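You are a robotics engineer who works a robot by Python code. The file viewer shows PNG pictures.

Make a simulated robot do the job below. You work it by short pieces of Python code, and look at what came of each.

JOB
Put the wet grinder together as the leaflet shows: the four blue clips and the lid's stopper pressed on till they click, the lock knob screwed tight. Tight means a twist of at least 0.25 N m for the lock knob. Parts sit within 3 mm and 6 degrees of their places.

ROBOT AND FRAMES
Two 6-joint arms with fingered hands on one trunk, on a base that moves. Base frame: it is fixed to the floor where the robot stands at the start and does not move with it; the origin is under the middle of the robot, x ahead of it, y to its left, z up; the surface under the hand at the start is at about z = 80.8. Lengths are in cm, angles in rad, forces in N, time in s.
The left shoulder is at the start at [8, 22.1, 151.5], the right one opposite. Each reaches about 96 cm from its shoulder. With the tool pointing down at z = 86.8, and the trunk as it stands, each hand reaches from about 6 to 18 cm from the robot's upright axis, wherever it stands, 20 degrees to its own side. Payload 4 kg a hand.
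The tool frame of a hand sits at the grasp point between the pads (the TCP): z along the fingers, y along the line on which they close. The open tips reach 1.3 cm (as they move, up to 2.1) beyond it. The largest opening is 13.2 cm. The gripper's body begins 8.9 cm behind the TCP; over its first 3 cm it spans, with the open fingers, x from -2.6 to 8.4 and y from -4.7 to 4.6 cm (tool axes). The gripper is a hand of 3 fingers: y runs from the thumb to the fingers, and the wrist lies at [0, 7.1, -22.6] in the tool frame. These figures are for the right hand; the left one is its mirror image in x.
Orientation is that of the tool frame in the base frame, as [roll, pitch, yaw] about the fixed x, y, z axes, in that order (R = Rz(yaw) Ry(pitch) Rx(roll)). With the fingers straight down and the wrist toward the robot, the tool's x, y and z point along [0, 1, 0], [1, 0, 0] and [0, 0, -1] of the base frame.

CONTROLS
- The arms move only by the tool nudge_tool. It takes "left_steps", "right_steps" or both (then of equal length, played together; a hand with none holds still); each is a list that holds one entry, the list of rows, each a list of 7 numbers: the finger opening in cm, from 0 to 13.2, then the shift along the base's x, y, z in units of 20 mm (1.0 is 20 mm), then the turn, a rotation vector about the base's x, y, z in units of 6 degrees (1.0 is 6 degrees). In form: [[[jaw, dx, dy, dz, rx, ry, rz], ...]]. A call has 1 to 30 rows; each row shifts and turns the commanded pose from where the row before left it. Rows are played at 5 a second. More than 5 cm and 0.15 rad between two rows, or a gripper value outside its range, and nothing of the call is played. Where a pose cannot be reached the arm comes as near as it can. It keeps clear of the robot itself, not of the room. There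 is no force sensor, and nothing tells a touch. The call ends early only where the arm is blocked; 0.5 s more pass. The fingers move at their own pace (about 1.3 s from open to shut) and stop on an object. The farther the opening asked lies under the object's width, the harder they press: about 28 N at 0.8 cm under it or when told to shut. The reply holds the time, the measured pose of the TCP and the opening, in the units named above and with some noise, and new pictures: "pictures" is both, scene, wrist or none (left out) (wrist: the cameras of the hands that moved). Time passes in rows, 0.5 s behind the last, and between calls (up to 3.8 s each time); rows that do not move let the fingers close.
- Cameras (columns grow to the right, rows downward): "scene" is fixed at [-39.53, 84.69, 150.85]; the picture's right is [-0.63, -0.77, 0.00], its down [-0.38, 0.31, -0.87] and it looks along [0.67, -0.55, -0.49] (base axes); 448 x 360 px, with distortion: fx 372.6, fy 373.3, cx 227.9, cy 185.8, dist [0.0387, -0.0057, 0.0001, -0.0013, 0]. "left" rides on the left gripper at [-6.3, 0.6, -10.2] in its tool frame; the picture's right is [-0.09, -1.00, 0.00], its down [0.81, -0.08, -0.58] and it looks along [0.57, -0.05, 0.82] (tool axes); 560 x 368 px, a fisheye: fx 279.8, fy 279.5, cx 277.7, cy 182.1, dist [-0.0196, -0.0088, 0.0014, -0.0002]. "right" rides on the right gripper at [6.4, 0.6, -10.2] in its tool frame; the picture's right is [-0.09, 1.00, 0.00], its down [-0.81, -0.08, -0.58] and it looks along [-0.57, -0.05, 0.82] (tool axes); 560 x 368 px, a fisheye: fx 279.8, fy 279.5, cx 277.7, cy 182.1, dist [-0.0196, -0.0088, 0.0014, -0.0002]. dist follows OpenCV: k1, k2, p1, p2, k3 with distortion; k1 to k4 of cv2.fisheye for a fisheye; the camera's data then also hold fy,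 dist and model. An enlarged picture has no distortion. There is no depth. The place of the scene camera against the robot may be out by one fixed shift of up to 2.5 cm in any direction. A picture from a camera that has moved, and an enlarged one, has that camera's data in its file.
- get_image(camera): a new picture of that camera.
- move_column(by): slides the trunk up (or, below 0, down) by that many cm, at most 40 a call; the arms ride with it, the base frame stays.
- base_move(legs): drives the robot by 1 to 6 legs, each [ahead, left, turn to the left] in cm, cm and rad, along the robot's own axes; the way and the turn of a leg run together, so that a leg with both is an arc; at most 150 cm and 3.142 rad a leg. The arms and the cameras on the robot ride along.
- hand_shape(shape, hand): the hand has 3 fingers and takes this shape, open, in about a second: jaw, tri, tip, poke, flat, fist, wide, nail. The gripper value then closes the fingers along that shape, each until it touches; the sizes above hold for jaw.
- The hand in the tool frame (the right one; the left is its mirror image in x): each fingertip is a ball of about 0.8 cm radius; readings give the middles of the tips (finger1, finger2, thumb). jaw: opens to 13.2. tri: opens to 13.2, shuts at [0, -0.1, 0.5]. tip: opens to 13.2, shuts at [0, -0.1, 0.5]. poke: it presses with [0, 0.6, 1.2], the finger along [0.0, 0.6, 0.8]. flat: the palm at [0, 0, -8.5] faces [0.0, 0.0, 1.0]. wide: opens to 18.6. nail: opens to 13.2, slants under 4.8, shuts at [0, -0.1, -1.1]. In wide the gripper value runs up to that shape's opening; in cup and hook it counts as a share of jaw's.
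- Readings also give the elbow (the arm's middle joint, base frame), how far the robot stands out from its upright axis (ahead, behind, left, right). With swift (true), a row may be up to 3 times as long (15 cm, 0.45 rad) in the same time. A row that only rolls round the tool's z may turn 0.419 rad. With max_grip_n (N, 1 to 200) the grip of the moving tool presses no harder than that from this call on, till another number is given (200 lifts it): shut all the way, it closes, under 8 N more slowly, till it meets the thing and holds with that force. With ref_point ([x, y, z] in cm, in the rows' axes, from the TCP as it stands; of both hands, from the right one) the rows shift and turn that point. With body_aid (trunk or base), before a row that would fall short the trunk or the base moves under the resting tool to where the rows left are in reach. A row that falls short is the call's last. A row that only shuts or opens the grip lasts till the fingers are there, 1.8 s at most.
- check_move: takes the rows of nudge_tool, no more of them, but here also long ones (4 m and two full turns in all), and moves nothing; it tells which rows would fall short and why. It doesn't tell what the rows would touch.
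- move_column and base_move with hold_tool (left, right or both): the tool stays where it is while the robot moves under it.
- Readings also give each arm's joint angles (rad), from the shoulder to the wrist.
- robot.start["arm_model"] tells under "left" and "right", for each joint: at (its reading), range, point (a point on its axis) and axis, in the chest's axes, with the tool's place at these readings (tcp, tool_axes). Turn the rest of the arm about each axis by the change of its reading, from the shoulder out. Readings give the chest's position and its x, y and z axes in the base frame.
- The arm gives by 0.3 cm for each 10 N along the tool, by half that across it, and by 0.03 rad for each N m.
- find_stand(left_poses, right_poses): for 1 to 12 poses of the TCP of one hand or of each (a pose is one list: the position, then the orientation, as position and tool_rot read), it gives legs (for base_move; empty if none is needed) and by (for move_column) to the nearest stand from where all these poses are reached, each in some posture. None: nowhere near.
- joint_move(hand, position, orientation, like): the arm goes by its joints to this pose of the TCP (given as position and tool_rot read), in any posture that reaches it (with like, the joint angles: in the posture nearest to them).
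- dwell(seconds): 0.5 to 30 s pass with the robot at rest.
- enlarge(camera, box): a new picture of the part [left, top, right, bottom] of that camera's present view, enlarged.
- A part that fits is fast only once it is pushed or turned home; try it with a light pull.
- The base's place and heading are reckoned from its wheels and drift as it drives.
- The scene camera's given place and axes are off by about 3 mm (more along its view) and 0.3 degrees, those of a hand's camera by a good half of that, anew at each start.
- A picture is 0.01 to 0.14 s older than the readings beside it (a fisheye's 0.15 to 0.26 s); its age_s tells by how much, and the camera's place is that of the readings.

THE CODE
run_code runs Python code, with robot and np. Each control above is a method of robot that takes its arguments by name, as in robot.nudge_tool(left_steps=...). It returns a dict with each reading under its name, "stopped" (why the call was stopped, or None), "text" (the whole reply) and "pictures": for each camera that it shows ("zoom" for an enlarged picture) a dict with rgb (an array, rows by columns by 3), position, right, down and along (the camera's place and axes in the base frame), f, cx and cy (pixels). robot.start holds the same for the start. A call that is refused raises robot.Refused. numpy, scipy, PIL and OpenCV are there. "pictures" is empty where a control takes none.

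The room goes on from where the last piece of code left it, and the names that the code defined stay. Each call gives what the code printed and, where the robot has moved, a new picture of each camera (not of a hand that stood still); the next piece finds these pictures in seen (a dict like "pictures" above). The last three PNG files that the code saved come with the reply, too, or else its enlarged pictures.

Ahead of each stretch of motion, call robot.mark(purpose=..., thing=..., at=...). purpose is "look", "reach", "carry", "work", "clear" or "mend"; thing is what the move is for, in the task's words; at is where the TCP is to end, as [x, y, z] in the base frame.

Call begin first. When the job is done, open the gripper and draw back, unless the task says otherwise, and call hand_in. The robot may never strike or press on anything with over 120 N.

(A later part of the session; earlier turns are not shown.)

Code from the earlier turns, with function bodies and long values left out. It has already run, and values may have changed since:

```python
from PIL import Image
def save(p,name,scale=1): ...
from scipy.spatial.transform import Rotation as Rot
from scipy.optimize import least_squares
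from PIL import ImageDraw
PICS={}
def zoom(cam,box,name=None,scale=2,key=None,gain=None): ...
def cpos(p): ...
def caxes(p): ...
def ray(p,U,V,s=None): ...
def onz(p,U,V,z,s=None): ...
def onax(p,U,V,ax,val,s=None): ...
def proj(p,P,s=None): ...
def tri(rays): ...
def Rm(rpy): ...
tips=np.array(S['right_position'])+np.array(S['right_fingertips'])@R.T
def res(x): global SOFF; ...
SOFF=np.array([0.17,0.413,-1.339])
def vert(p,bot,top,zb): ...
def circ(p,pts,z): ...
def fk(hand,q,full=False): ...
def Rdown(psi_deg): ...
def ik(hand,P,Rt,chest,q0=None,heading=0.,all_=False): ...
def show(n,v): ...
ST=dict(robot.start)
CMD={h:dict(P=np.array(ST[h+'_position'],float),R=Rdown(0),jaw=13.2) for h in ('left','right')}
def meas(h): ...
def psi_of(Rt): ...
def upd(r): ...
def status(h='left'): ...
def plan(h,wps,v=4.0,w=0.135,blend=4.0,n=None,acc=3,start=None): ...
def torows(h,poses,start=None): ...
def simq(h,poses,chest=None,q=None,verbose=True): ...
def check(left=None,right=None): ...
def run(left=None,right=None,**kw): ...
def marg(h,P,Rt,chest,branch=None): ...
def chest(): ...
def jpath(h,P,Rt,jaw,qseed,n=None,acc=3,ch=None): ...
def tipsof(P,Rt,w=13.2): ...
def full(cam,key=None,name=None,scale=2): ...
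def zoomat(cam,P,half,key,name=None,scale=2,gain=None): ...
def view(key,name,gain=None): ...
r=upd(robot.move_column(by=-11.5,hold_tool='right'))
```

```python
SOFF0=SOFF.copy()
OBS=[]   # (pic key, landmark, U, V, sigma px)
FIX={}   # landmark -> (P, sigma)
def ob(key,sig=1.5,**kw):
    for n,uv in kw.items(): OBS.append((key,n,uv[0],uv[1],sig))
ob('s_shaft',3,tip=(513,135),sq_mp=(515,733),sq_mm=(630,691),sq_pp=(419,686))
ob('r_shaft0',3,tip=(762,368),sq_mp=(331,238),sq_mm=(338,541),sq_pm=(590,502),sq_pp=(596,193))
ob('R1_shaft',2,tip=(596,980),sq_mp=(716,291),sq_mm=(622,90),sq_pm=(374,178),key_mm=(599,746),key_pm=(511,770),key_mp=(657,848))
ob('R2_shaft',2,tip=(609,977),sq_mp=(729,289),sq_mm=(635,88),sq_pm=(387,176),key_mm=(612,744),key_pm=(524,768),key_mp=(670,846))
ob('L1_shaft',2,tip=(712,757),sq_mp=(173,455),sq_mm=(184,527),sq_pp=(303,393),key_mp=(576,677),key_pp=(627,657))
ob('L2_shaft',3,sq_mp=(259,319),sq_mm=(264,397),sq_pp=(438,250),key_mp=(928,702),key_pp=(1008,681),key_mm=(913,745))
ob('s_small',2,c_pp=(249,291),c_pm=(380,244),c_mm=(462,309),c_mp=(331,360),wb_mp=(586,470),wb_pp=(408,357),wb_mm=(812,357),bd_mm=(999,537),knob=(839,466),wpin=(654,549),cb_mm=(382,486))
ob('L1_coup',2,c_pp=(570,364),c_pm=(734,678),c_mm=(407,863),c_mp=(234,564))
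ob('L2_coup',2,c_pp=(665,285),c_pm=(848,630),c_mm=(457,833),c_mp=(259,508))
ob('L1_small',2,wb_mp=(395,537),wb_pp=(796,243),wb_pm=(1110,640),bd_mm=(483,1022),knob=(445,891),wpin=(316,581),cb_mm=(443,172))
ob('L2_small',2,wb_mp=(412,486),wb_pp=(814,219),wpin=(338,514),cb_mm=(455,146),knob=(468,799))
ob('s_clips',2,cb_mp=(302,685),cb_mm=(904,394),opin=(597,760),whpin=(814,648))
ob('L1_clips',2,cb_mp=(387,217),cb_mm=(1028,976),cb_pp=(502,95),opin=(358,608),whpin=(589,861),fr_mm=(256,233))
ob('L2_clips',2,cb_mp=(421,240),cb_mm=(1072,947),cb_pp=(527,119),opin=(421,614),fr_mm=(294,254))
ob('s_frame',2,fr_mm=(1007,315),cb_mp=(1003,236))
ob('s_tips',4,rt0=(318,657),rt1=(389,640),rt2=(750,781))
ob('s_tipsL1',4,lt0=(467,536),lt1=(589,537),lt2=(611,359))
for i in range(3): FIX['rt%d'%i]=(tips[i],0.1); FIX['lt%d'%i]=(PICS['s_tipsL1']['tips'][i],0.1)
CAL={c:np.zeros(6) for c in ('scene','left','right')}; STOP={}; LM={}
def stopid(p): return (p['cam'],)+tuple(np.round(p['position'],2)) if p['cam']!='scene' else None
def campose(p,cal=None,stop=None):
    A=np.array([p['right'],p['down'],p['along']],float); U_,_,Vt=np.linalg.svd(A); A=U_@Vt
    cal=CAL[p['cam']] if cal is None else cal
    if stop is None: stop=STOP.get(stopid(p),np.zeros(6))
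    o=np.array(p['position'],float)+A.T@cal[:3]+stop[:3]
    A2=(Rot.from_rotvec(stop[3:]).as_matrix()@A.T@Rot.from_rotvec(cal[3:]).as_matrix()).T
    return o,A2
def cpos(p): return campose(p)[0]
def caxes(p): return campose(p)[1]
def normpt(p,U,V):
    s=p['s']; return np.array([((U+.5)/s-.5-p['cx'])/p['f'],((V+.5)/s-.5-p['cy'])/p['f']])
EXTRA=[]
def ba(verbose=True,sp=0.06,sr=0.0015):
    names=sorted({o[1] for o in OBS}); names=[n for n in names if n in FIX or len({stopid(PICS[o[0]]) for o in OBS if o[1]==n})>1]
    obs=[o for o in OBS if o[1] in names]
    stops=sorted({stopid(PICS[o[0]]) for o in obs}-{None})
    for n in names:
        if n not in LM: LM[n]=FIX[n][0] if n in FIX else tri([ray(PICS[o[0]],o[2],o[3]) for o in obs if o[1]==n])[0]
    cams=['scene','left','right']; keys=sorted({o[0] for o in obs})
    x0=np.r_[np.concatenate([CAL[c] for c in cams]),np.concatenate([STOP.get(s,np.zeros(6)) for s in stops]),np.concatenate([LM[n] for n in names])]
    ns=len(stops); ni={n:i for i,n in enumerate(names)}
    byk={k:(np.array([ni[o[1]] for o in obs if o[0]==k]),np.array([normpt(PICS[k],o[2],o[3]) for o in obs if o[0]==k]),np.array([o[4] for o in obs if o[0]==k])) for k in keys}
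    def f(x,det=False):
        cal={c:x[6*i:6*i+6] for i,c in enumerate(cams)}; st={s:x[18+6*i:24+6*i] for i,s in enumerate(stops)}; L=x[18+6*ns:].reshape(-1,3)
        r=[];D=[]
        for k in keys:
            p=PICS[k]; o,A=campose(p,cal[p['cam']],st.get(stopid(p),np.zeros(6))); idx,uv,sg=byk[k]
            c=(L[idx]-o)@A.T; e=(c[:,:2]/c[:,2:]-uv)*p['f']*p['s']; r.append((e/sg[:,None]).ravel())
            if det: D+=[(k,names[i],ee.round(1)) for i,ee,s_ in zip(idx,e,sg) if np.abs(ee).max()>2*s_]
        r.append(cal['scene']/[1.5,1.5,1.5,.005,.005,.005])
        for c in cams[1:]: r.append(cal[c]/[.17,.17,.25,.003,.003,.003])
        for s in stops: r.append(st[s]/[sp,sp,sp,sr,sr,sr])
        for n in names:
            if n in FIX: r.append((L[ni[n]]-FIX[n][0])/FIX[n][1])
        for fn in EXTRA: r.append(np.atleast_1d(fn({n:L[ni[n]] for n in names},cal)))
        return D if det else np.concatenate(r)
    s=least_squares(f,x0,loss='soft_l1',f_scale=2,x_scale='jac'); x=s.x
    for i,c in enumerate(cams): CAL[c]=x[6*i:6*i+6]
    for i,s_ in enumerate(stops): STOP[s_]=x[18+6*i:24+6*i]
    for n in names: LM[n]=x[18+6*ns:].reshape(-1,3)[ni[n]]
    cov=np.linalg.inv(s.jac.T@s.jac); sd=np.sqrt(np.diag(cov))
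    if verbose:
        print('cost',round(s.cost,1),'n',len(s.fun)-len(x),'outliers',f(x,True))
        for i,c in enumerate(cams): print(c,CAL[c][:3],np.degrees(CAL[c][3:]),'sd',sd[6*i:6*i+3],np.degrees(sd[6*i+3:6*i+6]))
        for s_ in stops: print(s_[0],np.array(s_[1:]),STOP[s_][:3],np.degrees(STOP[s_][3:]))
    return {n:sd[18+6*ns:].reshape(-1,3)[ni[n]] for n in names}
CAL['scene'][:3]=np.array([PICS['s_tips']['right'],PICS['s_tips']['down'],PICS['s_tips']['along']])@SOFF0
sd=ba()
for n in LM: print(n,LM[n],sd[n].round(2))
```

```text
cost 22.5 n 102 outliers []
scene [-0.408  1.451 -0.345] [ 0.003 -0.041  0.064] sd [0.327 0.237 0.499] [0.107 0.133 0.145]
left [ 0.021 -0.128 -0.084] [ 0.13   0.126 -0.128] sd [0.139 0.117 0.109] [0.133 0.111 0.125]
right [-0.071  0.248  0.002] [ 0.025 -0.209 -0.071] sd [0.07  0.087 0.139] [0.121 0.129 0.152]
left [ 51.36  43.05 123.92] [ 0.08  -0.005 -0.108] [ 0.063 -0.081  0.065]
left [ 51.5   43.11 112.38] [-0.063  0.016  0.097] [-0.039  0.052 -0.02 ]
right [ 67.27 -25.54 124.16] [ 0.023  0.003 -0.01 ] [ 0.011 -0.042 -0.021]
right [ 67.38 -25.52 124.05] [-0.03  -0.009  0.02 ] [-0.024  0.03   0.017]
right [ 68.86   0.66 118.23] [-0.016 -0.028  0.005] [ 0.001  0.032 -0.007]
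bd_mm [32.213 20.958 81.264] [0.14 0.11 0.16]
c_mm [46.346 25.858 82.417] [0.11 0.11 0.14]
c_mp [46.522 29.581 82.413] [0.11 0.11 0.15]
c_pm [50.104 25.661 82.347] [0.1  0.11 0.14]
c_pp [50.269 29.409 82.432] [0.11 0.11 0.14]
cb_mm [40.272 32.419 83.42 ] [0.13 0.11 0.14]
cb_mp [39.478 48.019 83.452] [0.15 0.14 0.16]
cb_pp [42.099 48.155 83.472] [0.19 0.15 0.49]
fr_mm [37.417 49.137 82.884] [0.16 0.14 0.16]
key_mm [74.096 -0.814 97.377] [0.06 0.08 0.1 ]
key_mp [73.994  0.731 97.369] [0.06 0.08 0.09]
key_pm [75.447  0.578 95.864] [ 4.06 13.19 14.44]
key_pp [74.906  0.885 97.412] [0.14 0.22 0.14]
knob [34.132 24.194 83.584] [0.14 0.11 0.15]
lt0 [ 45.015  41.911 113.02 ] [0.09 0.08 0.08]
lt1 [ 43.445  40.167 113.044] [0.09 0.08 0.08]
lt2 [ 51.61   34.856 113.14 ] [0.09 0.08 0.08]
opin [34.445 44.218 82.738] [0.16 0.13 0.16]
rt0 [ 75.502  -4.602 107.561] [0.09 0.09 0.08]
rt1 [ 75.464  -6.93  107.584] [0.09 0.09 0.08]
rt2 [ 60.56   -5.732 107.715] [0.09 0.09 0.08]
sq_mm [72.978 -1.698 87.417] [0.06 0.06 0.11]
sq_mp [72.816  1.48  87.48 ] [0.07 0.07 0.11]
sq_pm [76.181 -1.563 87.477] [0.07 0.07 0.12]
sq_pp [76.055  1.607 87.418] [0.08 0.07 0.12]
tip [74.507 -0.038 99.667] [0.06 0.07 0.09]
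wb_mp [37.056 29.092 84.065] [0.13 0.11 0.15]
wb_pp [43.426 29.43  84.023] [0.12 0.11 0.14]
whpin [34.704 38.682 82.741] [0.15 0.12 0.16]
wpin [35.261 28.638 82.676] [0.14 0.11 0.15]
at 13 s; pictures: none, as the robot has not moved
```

```python
def intool(p,U,V,ax,val,tool=None):
    P,Rt=tool or p['tool']; o,d=ray(p,U,V); st=STOP.get(stopid(p),np.zeros(6)); o=Rt.T@(o-P-st[:3]); d=Rt.T@d
    return o+d*(val-o[ax])/d[ax]
fl=full('left','L2_full','a.png',2); fl['tool']=meas('left')
print('distal',intool(fl,262,268,0,-2.15),'mid',intool(fl,172,365,0,-2.3),'thumb mid',intool(fl,912,476,0,-1.1),'thumb dist',intool(fl,800,400,0,0),'tip',intool(fl,340,258,0,-1.15),intool(fl,757,345,0,0))
print(proj(fl,meas('left')[0]+np.array(ST['left_fingertips'])@meas('left')[1].T))
ls=PICS['L1_stones']
for z in (84.6,84.9): print([onz(ls,*q,z) for q in [(245,25),(568,492),(598,545),(860,928)]])
print(tri([ray(ls,245,25),ray(PICS['s_clips'],100,450)]),tri([ray(ls,598,545),ray(PICS['s_clips'],398,314)]))
print([onz(ls,*q,84.7) for q in [(137,252),(374,572),(680,288),(492,733),(697,998),(978,765),(790,466)]])
print('wiper',tri([ray(PICS['L1_small'],847,505),ray(PICS['L2_small'],872,528),ray(PICS['s_small'],455,175)]))
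print('lid',[onz(ls,*q,82.3) for q in [(975,0),(952,270),(1000,530),(1119,765)]])
print('sq',[onz(PICS['s_shaft'],*q,86.8) for q in [(407,718),(516,767),(646,720)]],[onz(PICS['R2_shaft'],*q,86.8) for q in [(363,127),(640,36)]])
```

```text
distal [-2.15   5.677 -1.385] mid [-2.3    5.586 -4.759] thumb mid [-1.1   -6.006 -4.753] thumb dist [ 0.    -5.389 -1.353] tip [-1.15   5.053  1.25 ] [ 0.    -4.992  0.748]
[[347.116 267.213]
 [353.502 354.806]
 [756.624 346.689]]
[array([48.488, 47.803, 84.6  ]), array([48.893, 40.989, 84.6  ]), array([48.864, 40.185, 84.6  ]), array([49.226, 33.371, 84.6  ])]
[array([48.511, 47.768, 84.9  ]), array([48.914, 41.005, 84.9  ]), array([48.884, 40.208, 84.9  ]), array([49.243, 33.446, 84.9  ])]
(array([48.449, 47.796, 84.338]), [0.042, 0.042]) (array([48.849, 40.166, 84.401]), [0.004, 0.004])
[array([45.666, 46.733, 84.7  ]), array([45.943, 41.789, 84.7  ]), array([51.615, 42.117, 84.7  ]), array([46.082, 39.045, 84.7  ]), array([46.478, 33.971, 84.7  ]), array([51.983, 34.42 , 84.7  ]), array([51.73 , 39.436, 84.7  ])]
wiper (array([43.131, 28.111, 88.59 ]), [0.015, 0.02, 0.019])
lid [array([56.873, 42.488, 82.3  ]), array([55.038, 39.958, 82.3  ]), array([53.967, 36.625, 82.3  ]), array([53.909, 32.573, 82.3  ])]
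sq [array([76.005,  1.977, 86.8  ]), array([72.506,  1.721, 86.8  ]), array([72.685, -1.891, 86.8  ])] [array([76.358, -1.917, 86.8  ]), array([72.789, -1.991, 86.8  ])]
at 13 s; pictures: a.png
```

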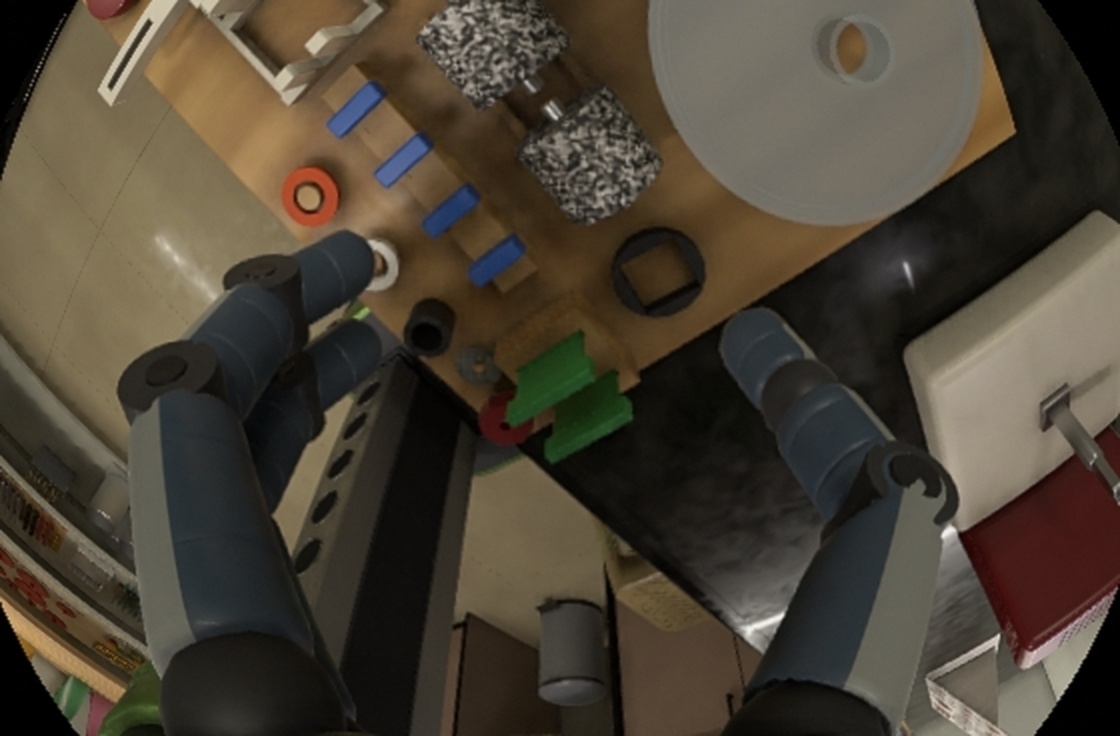

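```python
def truepose(h,p=None):
    P,Rt=meas(h)
    if p is None: return P,Rt
    st=STOP.get(stopid(p),np.zeros(6)); Rr=Rot.from_rotvec(st[3:]).as_matrix(); P,Rt=p['tool']; c=np.array(p['position'])
    return c+st[:3]+Rr@(P-c),Rr@Rt
def Rg(psi,tx=0.,ty=0.): return Rdown(psi)@Rot.from_rotvec(np.radians([tx,ty,0])).as_matrix()
P,Rt=truepose('left',PICS['L2_coup']); print(P); CMD['left']['P']=P.copy()
COUP=np.mean([LM[k] for k in('c_mm','c_mp','c_pm','c_pp')],0); print(COUP)
R1=Rg(129,-1); G=COUP-R1@np.array([0,0.06,0])
lp=plan('left',[([G[0],G[1],94.5],R1,6.6),([G[0],G[1],88.0],None,None)],v=3,blend=4)
simq('left',lp)
robot.mark(purpose='reach',thing='black coupler',at=[G[0],G[1],82.9])
run(left=lp)
p=zoomat('left',[48.3,27.6,84],5.5,'L3_coup','a.png',gain=0.6)
print(ST['left_fingertips'],proj(p,[LM[k] for k in('c_pp','c_pm','c_mm','c_mp')]))
```

```text
[ 47.686  37.901 102.374]
[48.31  27.627 82.402]
left rows 9 max ik err 0.00 at 0 
 min [ 0.291  0.013  1.9    0.623 -1.934  2.085] 
 max [ 0.523  0.216  2.083  0.706 -1.609  2.292] 
 end [ 0.291  0.013  1.9    0.623 -1.609  2.085]
left P [48.33 27.44 87.65] err [-0.018 -0.141 -0.35 ] psi 129.2 roterr(deg) [ 0.09 -0.    0.17] w 6.59 q [ 0.284  0.003  1.911  0.62  -1.6    2.089] t 15.5 stopped None
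[[-1.22, 4.05, 0.56], [1.22, 4.07, 0.47], [-0.02, -4.26, 0.35]] [[571.117 329.476]
 [776.538 559.416]
 [552.365 736.784]
 [346.045 542.422]]
at 16 s; pictures: scene, left, a.png
```

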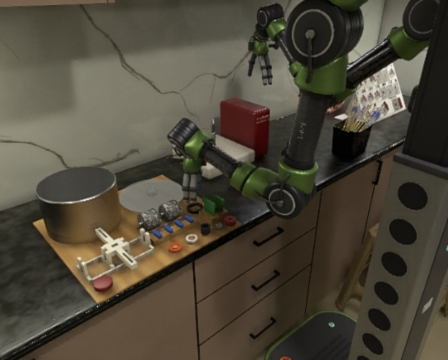

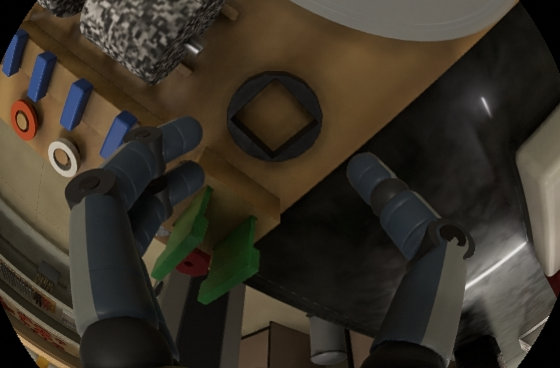

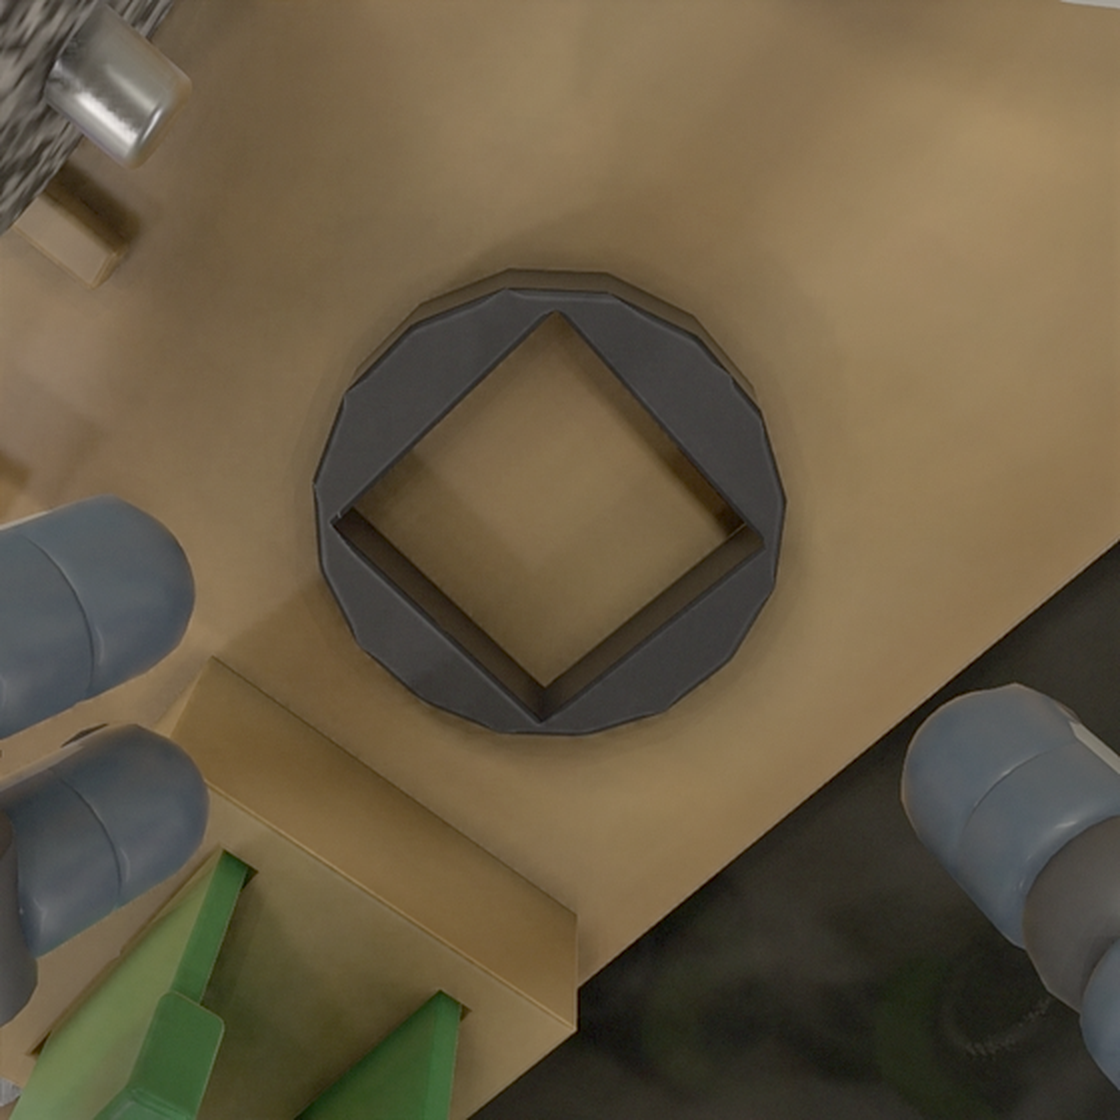

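```python
ob('L3_coup',2,c_pp=(557,311),c_pm=(766,544),c_mm=(542,721),c_mp=(330,523),wb_pp=(168,752) if 0 else (0,0),wb_pm=(577,1029))
OBS[:]=[o for o in OBS if not(o[0]=='L3_coup' and o[1]=='wb_pp')]
sd=ba()
def sphere_sil(p,Cn,r,n=60):
    o=cpos(p); d=Cn-o; L=np.linalg.norm(d); d/=L; a=np.cross(d,[0.3,0.5,0.8]); a/=np.linalg.norm(a); b=np.cross(d,a)
    t=np.linspace(0,2*np.pi,n); rr=r*np.sqrt(1-r*r/L/L); return Cn-d*r*r/L+rr*(np.outer(np.cos(t),a)+np.outer(np.sin(t),b))
def ring(Cn,r,ax=(0,0,1),n=72):
    ax=np.array(ax,float); a=np.cross(ax,[0.31,0.52,0.13]); a/=np.linalg.norm(a); b=np.cross(ax,a); t=np.linspace(0,2*np.pi,n)
    return np.array(Cn)+r*(np.outer(np.cos(t),a)+np.outer(np.sin(t),b))
def overlay(key,curves,name,gain=None,col=(0,255,0)):
    p=PICS[key]; rgb=p['rgb'] if not gain else (255*(p['rgb']/255.)**gain)
    im=Image.fromarray(rgb.astype(np.uint8)); im=im.resize((int(im.width*p['s']),int(im.height*p['s'])),Image.LANCZOS); d=ImageDraw.Draw(im)
    for c in curves:
        uv=np.atleast_2d(proj(p,c))
        if len(uv)==1: u,v=uv[0]; d.line([u-7,v,u+7,v],fill=col); d.line([u,v-7,u,v+7],fill=col)
        else: d.line([tuple(x) for x in uv],fill=col,width=1)
    im.save(name)
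p=PICS['L3_coup']; P,Rt=truepose('left',p); print(P,psi_of(Rt))
T=P+np.array(ST['left_fingertips'])@Rt.T
overlay('L3_coup',[sphere_sil(p,t,0.8) for t in T],'a.png',0.6)
COUP=np.mean([LM[k] for k in('c_mm','c_mp','c_pm','c_pp')],0); print(COUP,T,LM['tip'])
print('bottom corner',[(z,onz(p,544,686,z)) for z in (81.3,81.5)],LM['c_mm'])
```

```text
cost 27.6 n 111 outliers []
scene [-0.503  1.385 -0.19 ] [-0.019 -0.018  0.122] sd [0.308 0.231 0.438] [0.103 0.127 0.145]
left [ 0.114 -0.036 -0.09 ] [ 0.212  0.1   -0.133] sd [0.139 0.104 0.096] [0.135 0.107 0.124]
right [-0.063  0.235  0.028] [ 0.023 -0.224 -0.062] sd [0.07  0.086 0.139] [0.12  0.129 0.151]
left [ 51.36  43.05 123.92] [ 0.074  0.023 -0.128] [ 0.103 -0.087  0.048]
left [ 51.5   43.11 112.38] [-0.063  0.069  0.082] [-0.002  0.044 -0.037]
left [53.05 31.93 97.87] [-0.008 -0.121  0.021] [-0.05   0.017  0.03 ]
right [ 67.27 -25.54 124.16] [ 0.025  0.004 -0.011] [ 0.014 -0.049 -0.023]
right [ 67.38 -25.52 124.05] [-0.028 -0.007  0.02 ] [-0.022  0.023  0.016]
right [ 68.86   0.66 118.23] [-0.012 -0.024  0.004] [ 0.009  0.021 -0.007]
[48.322 27.307 87.676] 129.1968041068591
[48.359 27.643 82.43 ] [[46.702 31.224 87.19 ]
 [44.799 29.697 87.28 ]
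 [51.025 24.024 87.249]] [74.514 -0.038 99.646]
bottom corner [(81.3, array([46.347, 25.817, 81.3  ])), (81.5, array([46.429, 25.888, 81.5  ]))] [46.396 25.869 82.424]
at 16 s; pictures: a.png
```

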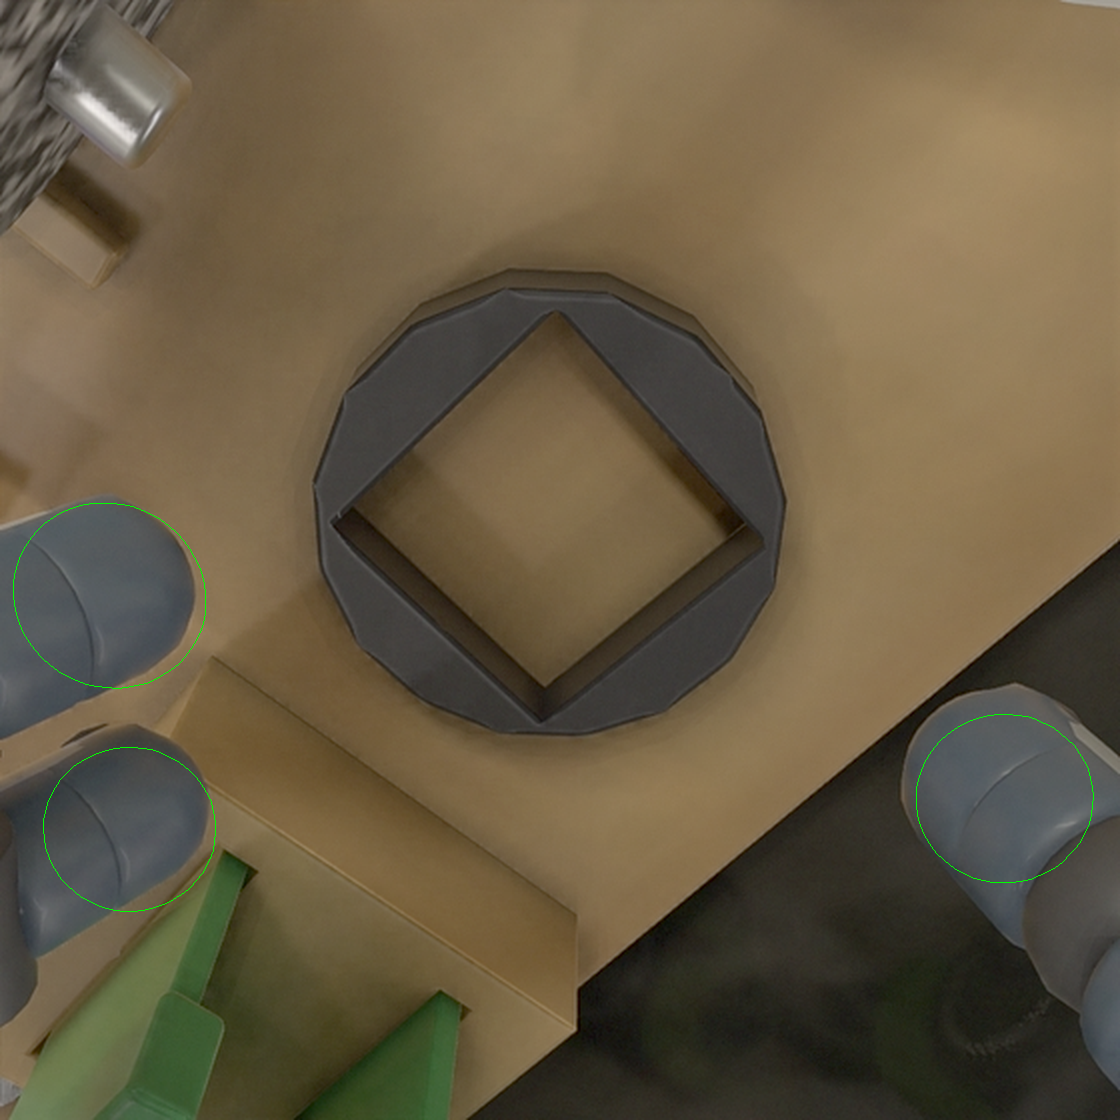

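```python
def tipcon(key,tipsT,uvs,sig=7):
    p=PICS[key]; P,Rt=p['tool']; Tw=P+np.array(tipsT)@Rt.T; uv=np.array([normpt(p,*q) for q in uvs])
    def fn(L,cal):
        o,A=campose(p,cal[p['cam']],np.zeros(6)); c=(Tw-o)@A.T; return ((c[:,:2]/c[:,2:]-uv)*p['f']*p['s']/sig).ravel()
    EXTRA.append(fn)
tipcon('L3_coup',ST['left_fingertips'],[(99,587),(122,812),(997,780)])
sd=ba()
COUP=np.mean([LM[k] for k in('c_mm','c_mp','c_pm','c_pp')],0); P,Rt=truepose('left',PICS['L3_coup']); print(COUP,P,LM['tip'])
def sync(h,key):
    P,Rt=truepose(h,PICS[key]); print('sync shift',P-CMD[h]['P']); CMD[h]['P']=P.copy()
sync('left','L3_coup')
G=COUP-R1@np.array([0,0.03,0]); G[2]=COUP[2]+0.34; print(G)
lp=plan('left',[([G[0],G[1],86.3],None,None),(G,None,None)],v=1.3,blend=1,acc=2)
run(left=lp)
p=zoomat('left',COUP,5.5,'L4_coup','a.png',gain=0.6)
print(ST['left_fingertips'],proj(p,[LM[k] for k in('c_pp','c_pm','c_mm','c_mp')]))
```

```text
cost 29.6 n 117 outliers []
scene [-0.611  1.287  0.105] [-0.023  0.045  0.026] sd [0.294 0.218 0.38 ] [0.101 0.12  0.125]
left [ 0.194  0.081 -0.061] [ 0.222  0.096 -0.157] sd [0.047 0.05  0.069] [0.134 0.105 0.109]
right [-0.062  0.244  0.061] [ 0.028 -0.21  -0.081] sd [0.069 0.085 0.136] [0.12  0.127 0.151]
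left [ 51.36  43.05 123.92] [ 0.075  0.029 -0.153] [ 0.12  -0.086  0.052]
left [ 51.5   43.11 112.38] [-0.065  0.085  0.072] [ 0.008  0.045 -0.033]
left [53.05 31.93 97.87] [ 0.009 -0.088  0.018] [-0.041  0.008  0.03 ]
right [ 67.27 -25.54 124.16] [ 0.021  0.003 -0.011] [ 0.011 -0.044 -0.02 ]
right [ 67.38 -25.52 124.05] [-0.032 -0.008  0.019] [-0.024  0.027  0.019]
right [ 68.86   0.66 118.23] [-0.018 -0.03   0.003] [ 0.003  0.03  -0.008]
[48.364 27.555 82.497] [48.34  27.342 87.672] [74.489 -0.068 99.675]
sync shift [-0.008 -0.239 -0.328]
[48.383 27.531 82.837]
left P [48.5  27.45 83.93] err [ 0.117 -0.081  1.093] psi 129.2 roterr(deg) [-0.99 -1.32  0.16] w 6.45 q [ 0.302 -0.017  1.81   0.651 -1.496  1.998] t 17.1 stopped None
[[-1.22, 4.05, 0.56], [1.22, 4.07, 0.47], [0.02, -4.15, 0.3]] [[577.801 375.015]
 [797.302 602.55 ]
 [565.607 777.486]
 [341.535 593.079]]
at 17 s; pictures: scene, left, a.png
```

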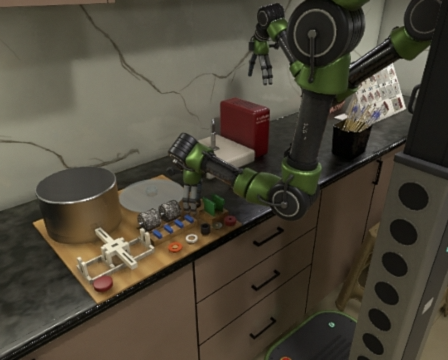

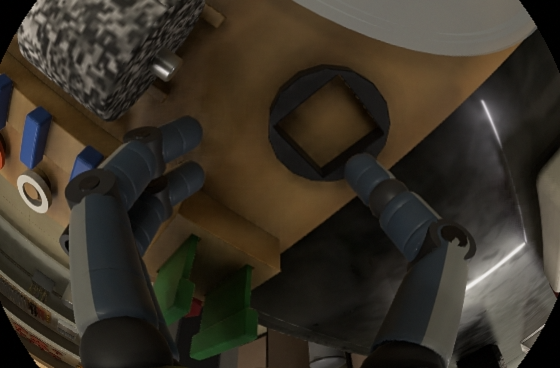

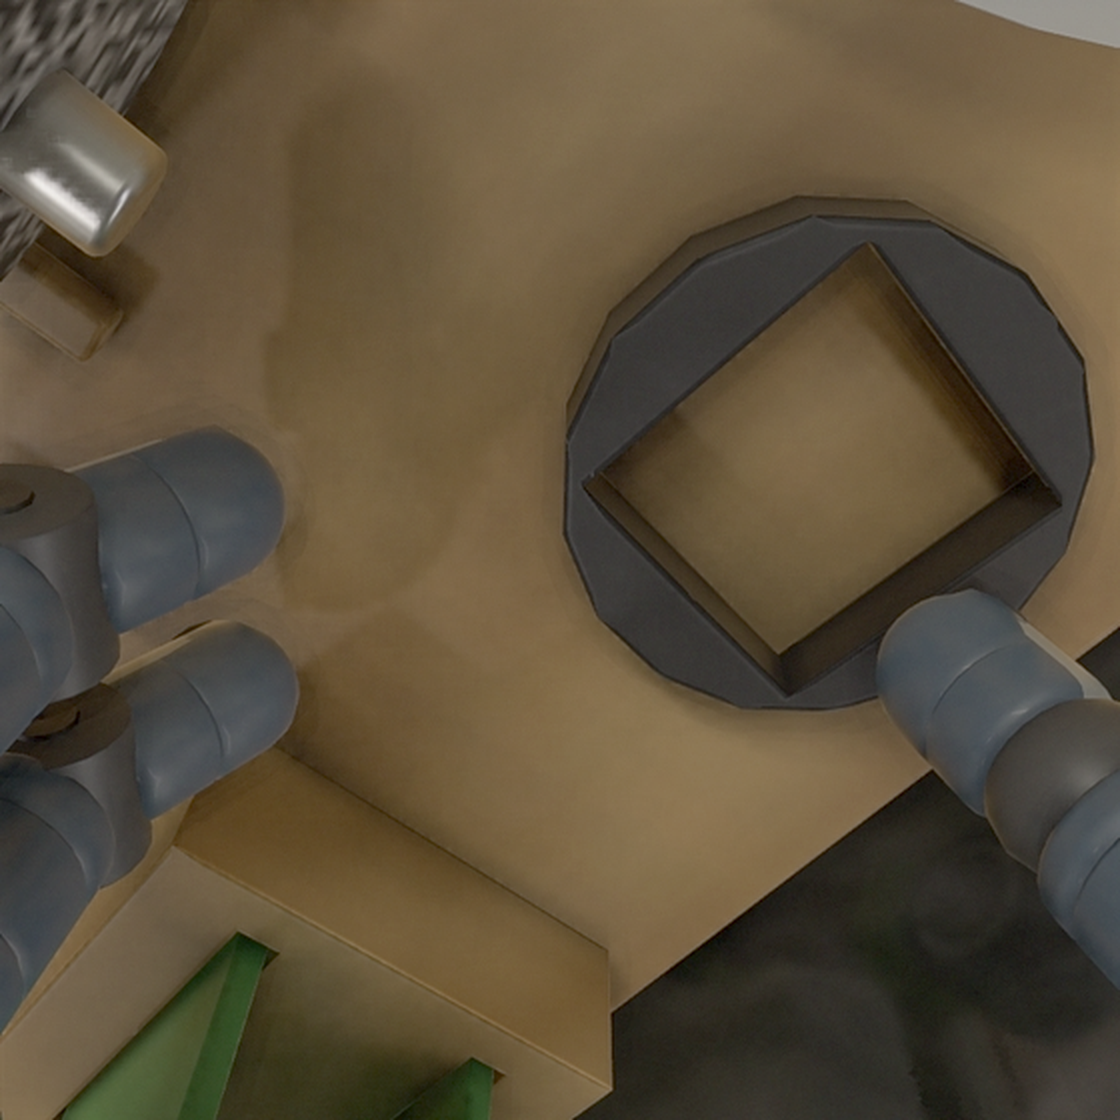

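```python
print(r['text'] if 0 else ST['text'])
print(proj(p,[LM['wb_pp'],LM['wb_pm']]) if 'wb_pm' in LM else proj(p,LM['wb_pp']))
for z in (82.5,83,83.5):
    Q=np.array([onz(p,*q,z) for q in [(869,244),(1062,503),(790,696),(583,484)]]); print(z,Q.mean(0),np.linalg.norm(Q-np.roll(Q,1,0),axis=1),np.linalg.norm(Q[0]-Q[2]),np.linalg.norm(Q[1]-Q[3]))
print(np.array(torows('left',lp,dict(P=P,R=R1))))
zoomat('scene',[49,27,84],7,'s_x','a.png',2.5,gain=0.7)
q=full('left','L4_full','b.png',2)
```

```text
clock: 17.1
left_position: [48.5, 27.45, 83.93]
left_tool_rot: [-3.131, 0.007, -2.458]
left_gripper_width: 6.45
left_shape: jaw
left_fingertips: [[-1.22, 4.05, 0.56], [1.22, 4.07, 0.47], [0.02, -4.15, 0.3]]
left_joint angles: [0.302, -0.017, 0.0, 1.81, 0.651, -1.496, 1.998]
left_elbow: [11.18, 23.12, 102.4]
right_position: [69.23, -19.61, 113.92]
right_tool_rot: [-3.138, 0.004, -1.832]
right_gripper_width: 13.19
right_shape: jaw
right_fingertips: [[1.15, 7.4, 0.49], [-1.22, 7.33, 0.47], [0.04, -7.53, 0.43]]
right_joint angles: [-0.079, 0.735, 0.0, 1.634, -0.216, -1.693, -2.901]
right_elbow: [35.89, -19.72, 114.77]
left joints allow a turn about the tool's z of: [0.873, -0.873]
trunk travel left (down, up): [-65.2, 18.8]
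robot x, y, heading: [-0.1, -0.07, 0.001]
stands out: [77.9, 29.0, 39.5, 29.9]
chest position: [0.06, -0.18, 140.04]
chest axes: [[1.0, 0.0001, -0.0007], [-0.0001, 1.0, 0.0004], [0.0007, -0.0004, 1.0]]
[[ 165.47   838.042]
 [ 607.637 1078.598]]
82.5 [51.248 26.446 82.5  ] [3.739 3.714 3.781 3.786] 5.293024903607738 5.328223343522093
83 [51.326 26.682 83.   ] [3.579 3.555 3.619 3.624] 5.065827749653871 5.099515336035925
83.5 [51.404 26.917 83.5  ] [3.418 3.395 3.457 3.461] 4.838630595700004 4.870807328549767
[[ 6.6    0.01   0.041 -0.3   -0.    -0.    -0.   ]
 [ 6.6    0.012  0.052 -0.602  0.     0.     0.   ]
 [ 6.6    0.     0.002 -0.606  0.     0.     0.   ]
 [ 6.6    0.     0.    -0.606  0.     0.     0.   ]
 [ 6.6    0.     0.    -0.303  0.     0.     0.   ]]
at 17 s; pictures: a.png, b.png
```

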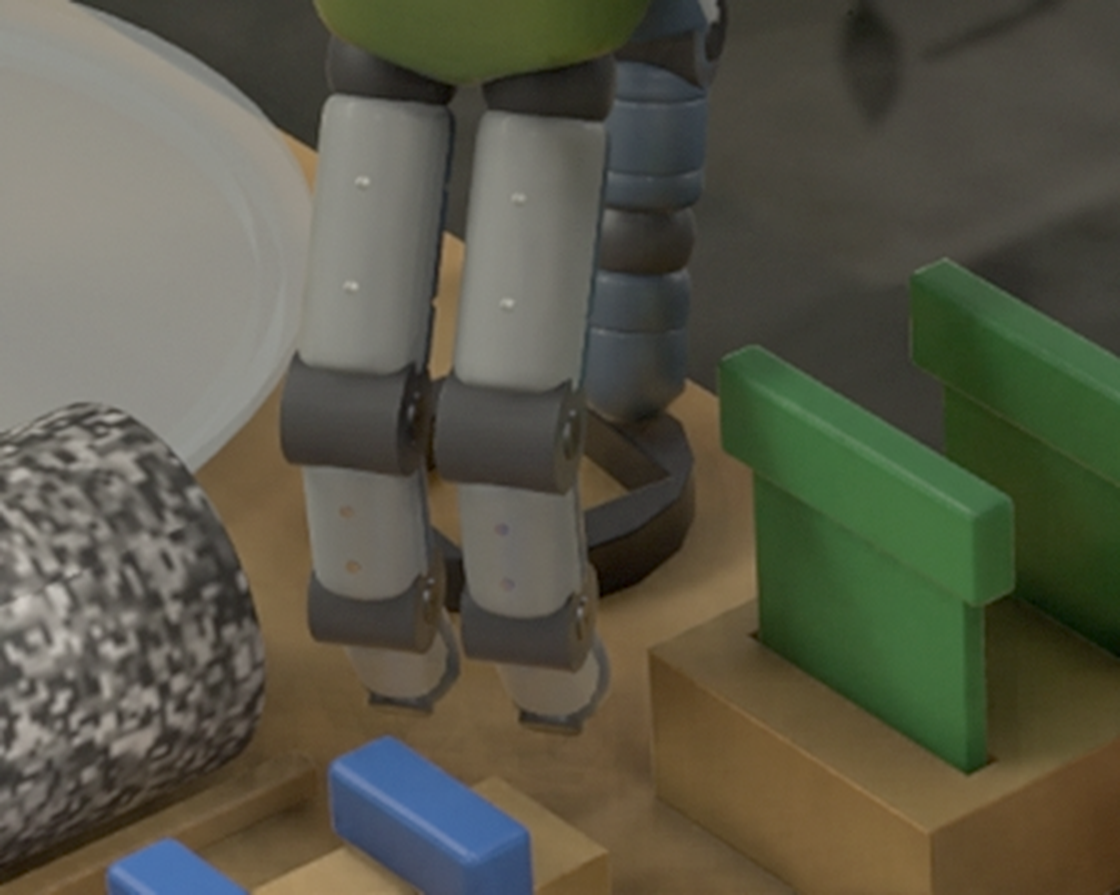

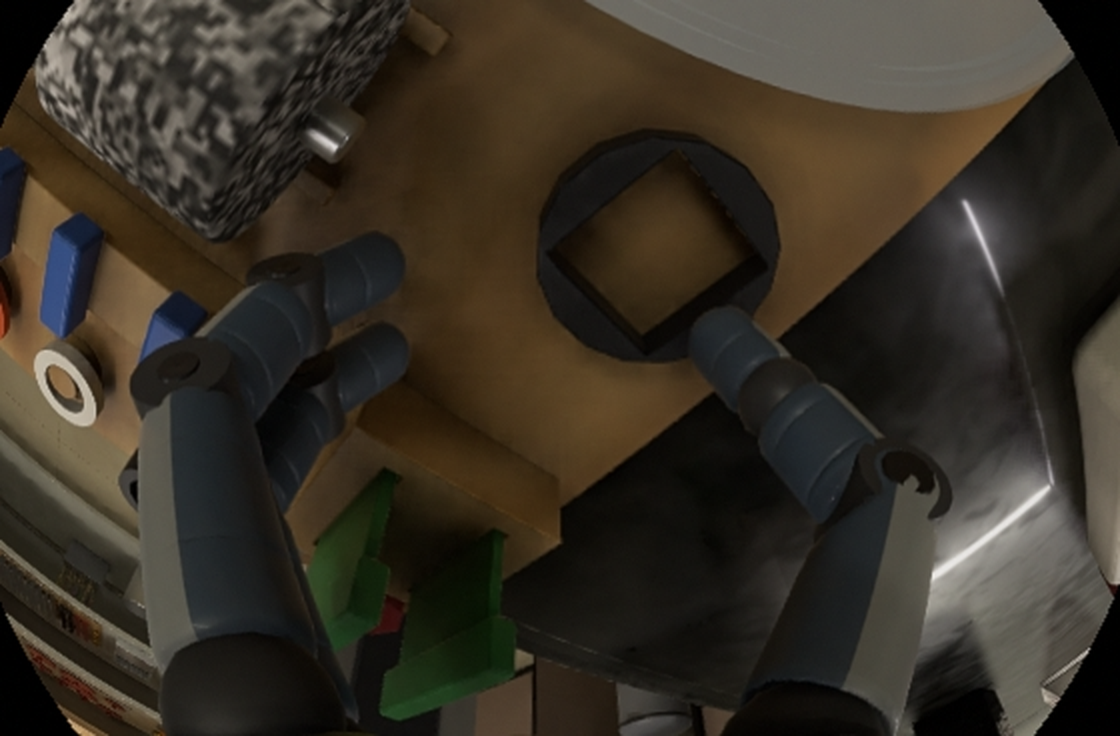

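```python
def sqfit(Q):
    Q=np.array(Q); c=Q.mean(0); a=np.arctan2(Q[:,1]-c[1],Q[:,0]-c[0]); return c,np.degrees(np.angle(np.mean(np.exp(4j*(a-np.pi/4))))/4)
c,yaw=sqfit([onz(p,*q,82.5) for q in [(869,244),(1062,503),(790,696),(583,484)]]); print(c,yaw)
G=c-R1@np.array([0,0.03,0])+[0.05,0.03,0]; G[2]=85.0
robot.mark(purpose='mend',thing='black coupler',at=G.tolist())
P0=CMD['left']['P']
lp=plan('left',[([P0[0],P0[1],85.6],None,None),(G,None,7.2)],v=1.5,blend=1.0,acc=2)
run(left=lp)
p=zoomat('left',c,5.5,'L5_coup','a.png',gain=0.6); print(ST['left_fingertips'])
```

```text
[51.248 26.446 82.5  ] -3.2498068973482477
left P [51.37 26.49 85.06] err [0.053 0.037 0.06 ] psi 129.1 roterr(deg) [-0.03  0.05  0.05] w 7.09 q [ 0.243  0.059  1.766  0.607 -1.508  2.072] t 18.8 stopped None
[[-1.24, 4.37, 0.51], [1.16, 4.43, 0.52], [-0.03, -4.5, 0.32]]
at 19 s; pictures: scene, left, a.png
```

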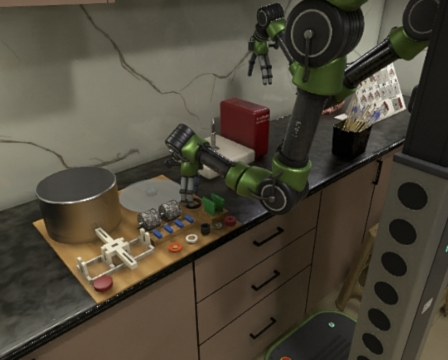

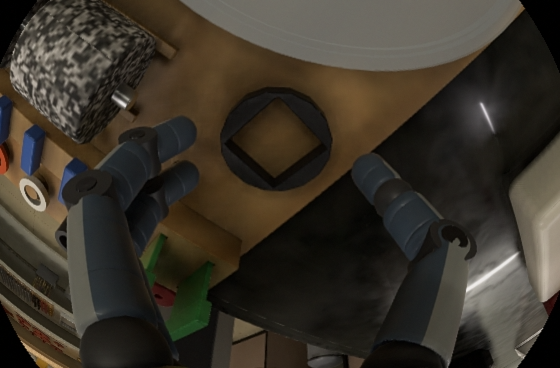

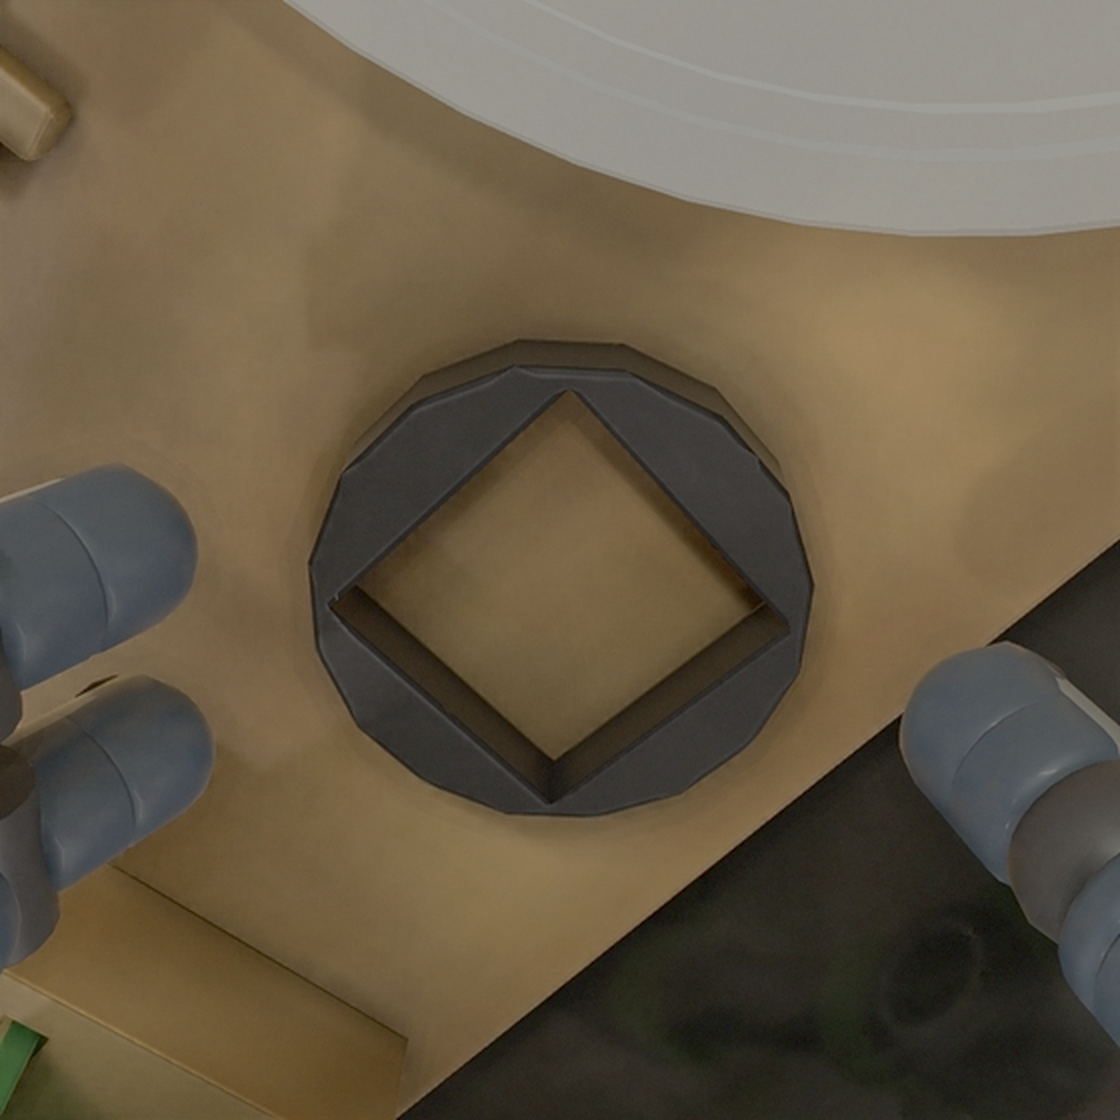

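```python
def fitpose(p,model,uv,x0,flat=True,w=None):
    """rigid fit; model pts in part frame; x=[x,y,z,yaw,(rx,ry)] in world using raw reading pose"""
    model=np.array(model,float); uv=np.array(uv,float)
    def T(x):
        Rr=Rot.from_rotvec([0,0,x[3]]).as_matrix()
        if not flat: Rr=Rot.from_rotvec([x[4],x[5],0]).as_matrix()@Rr
        return model@Rr.T+x[:3]
    s=least_squares(lambda x:(proj(p,T(x))-uv).ravel(),np.r_[x0,[] if flat else [0,0]])
    x=s.x.copy(); x[3:]=np.degrees(x[3:]); return x,np.abs(s.fun).max().round(1)
h=3.75/2; CM=[[h,h,0],[h,-h,0],[-h,-h,0],[-h,h,0]]
x,e=fitpose(p,CM,[(571,389),(790,630),(550,802),(328,607)],[*c,0]); print(x,e,'rel',x[:3]-meas('left')[0])
rel=x[:3]-meas('left')[0]
G=CMD['left']['P']+rel-R1@np.array([0,0.03,0])+[0,0,0.36]; print(G)
robot.mark(purpose='reach',thing='black coupler',at=G.tolist())
lp=plan('left',[(G,None,None)],v=0.8,acc=2)
run(left=lp)
p=zoomat('left',c,5.5,'L6_coup','a.png',gain=0.6); print(ST['left_fingertips'])
```

```text
[51.144 26.367 82.583 -3.147] 1.8 rel [-0.226 -0.123 -2.477]
[51.11  26.307 82.883]
left P [51.   26.39 83.05] err [-0.11   0.083  0.167] psi 129.1 roterr(deg) [-0.   -0.08  0.05] w 7.09 q [ 0.243  0.045  1.726  0.613 -1.461  2.039] t 20.0 stopped None
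[[-1.24, 4.37, 0.51], [1.16, 4.43, 0.52], [0.03, -4.4, 0.41]]
at 20 s; pictures: scene, left, a.png
```

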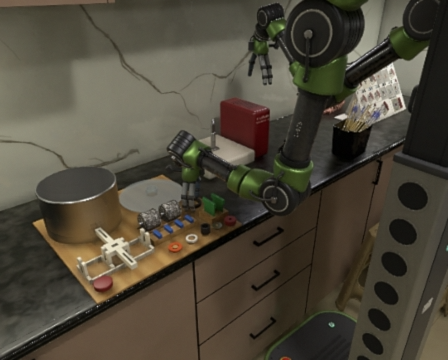

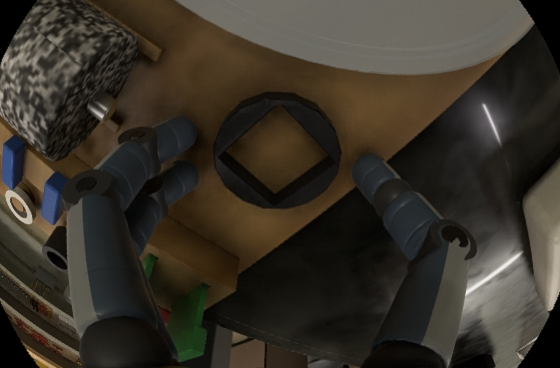

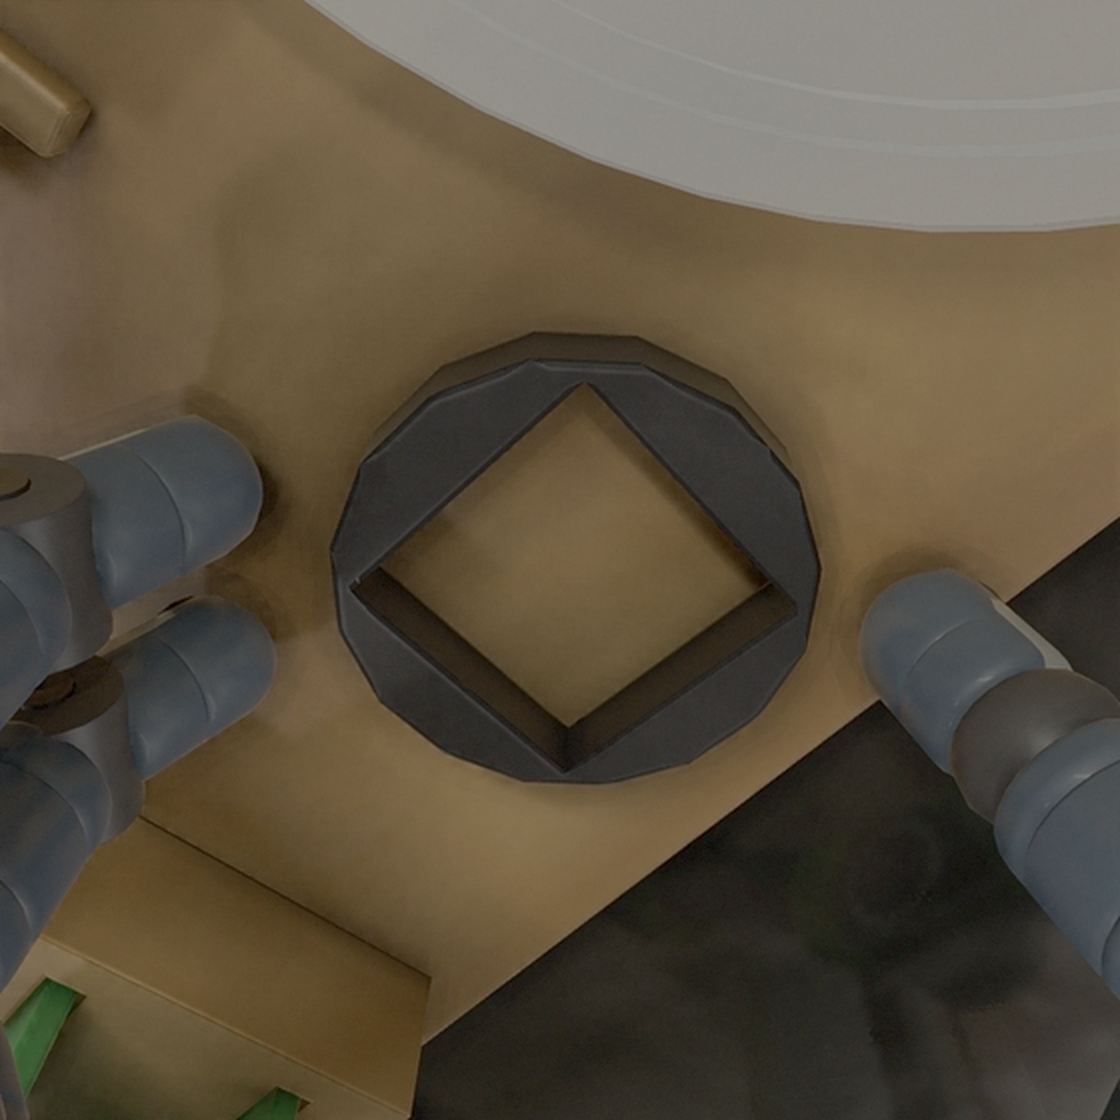

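```python
x,e=fitpose(p,CM,[(586,382),(797,607),(566,772),(351,589)],[*c,0]); P,Rt=meas('left'); print(x,e,'in tool',Rt.T@(x[:3]-P))
T=P+np.array(ST['left_fingertips'])@Rt.T; print('tips z - top',T[:,2]-x[2])
def grip(h,jaw,n=None,rows=1,move=None):
    c=CMD[h]; P=c['P'] if move is None else c['P']+np.array(move)
    ps=[(P,c['R'],jaw)]*rows
    kw={} if n is None else dict(max_grip_n=n)
    r=run(**{h:ps},**kw); print(ST[h+'_fingertips']); return r
dz=min(0,max(-0.2,-0.13-(T[:,2]-x[2]).max())); print('dz',dz)
grip('left',0.0,10,move=[0,0,dz])
p=zoomat('left',c,5.5,'L7_coup','a.png',gain=0.6)
```

```text
[51.271 26.32  82.512 -2.824] 2.2 in tool [-0.166 -0.234  0.534]
tips z - top [0.102 0.09  0.055]
dz -0.2
left P [51.27 26.48 83.04] err [0.16  0.173 0.357] psi 129.2 roterr(deg) [-0.27 -0.29  0.17] w 6.01 q [ 0.246  0.047  1.723  0.618 -1.457  2.035] t 20.8 stopped None
[[-1.15, 3.67, 0.54], [1.1, 3.68, 0.46], [-0.04, -4.0, 0.39]]
at 21 s; pictures: scene, left, a.png
```

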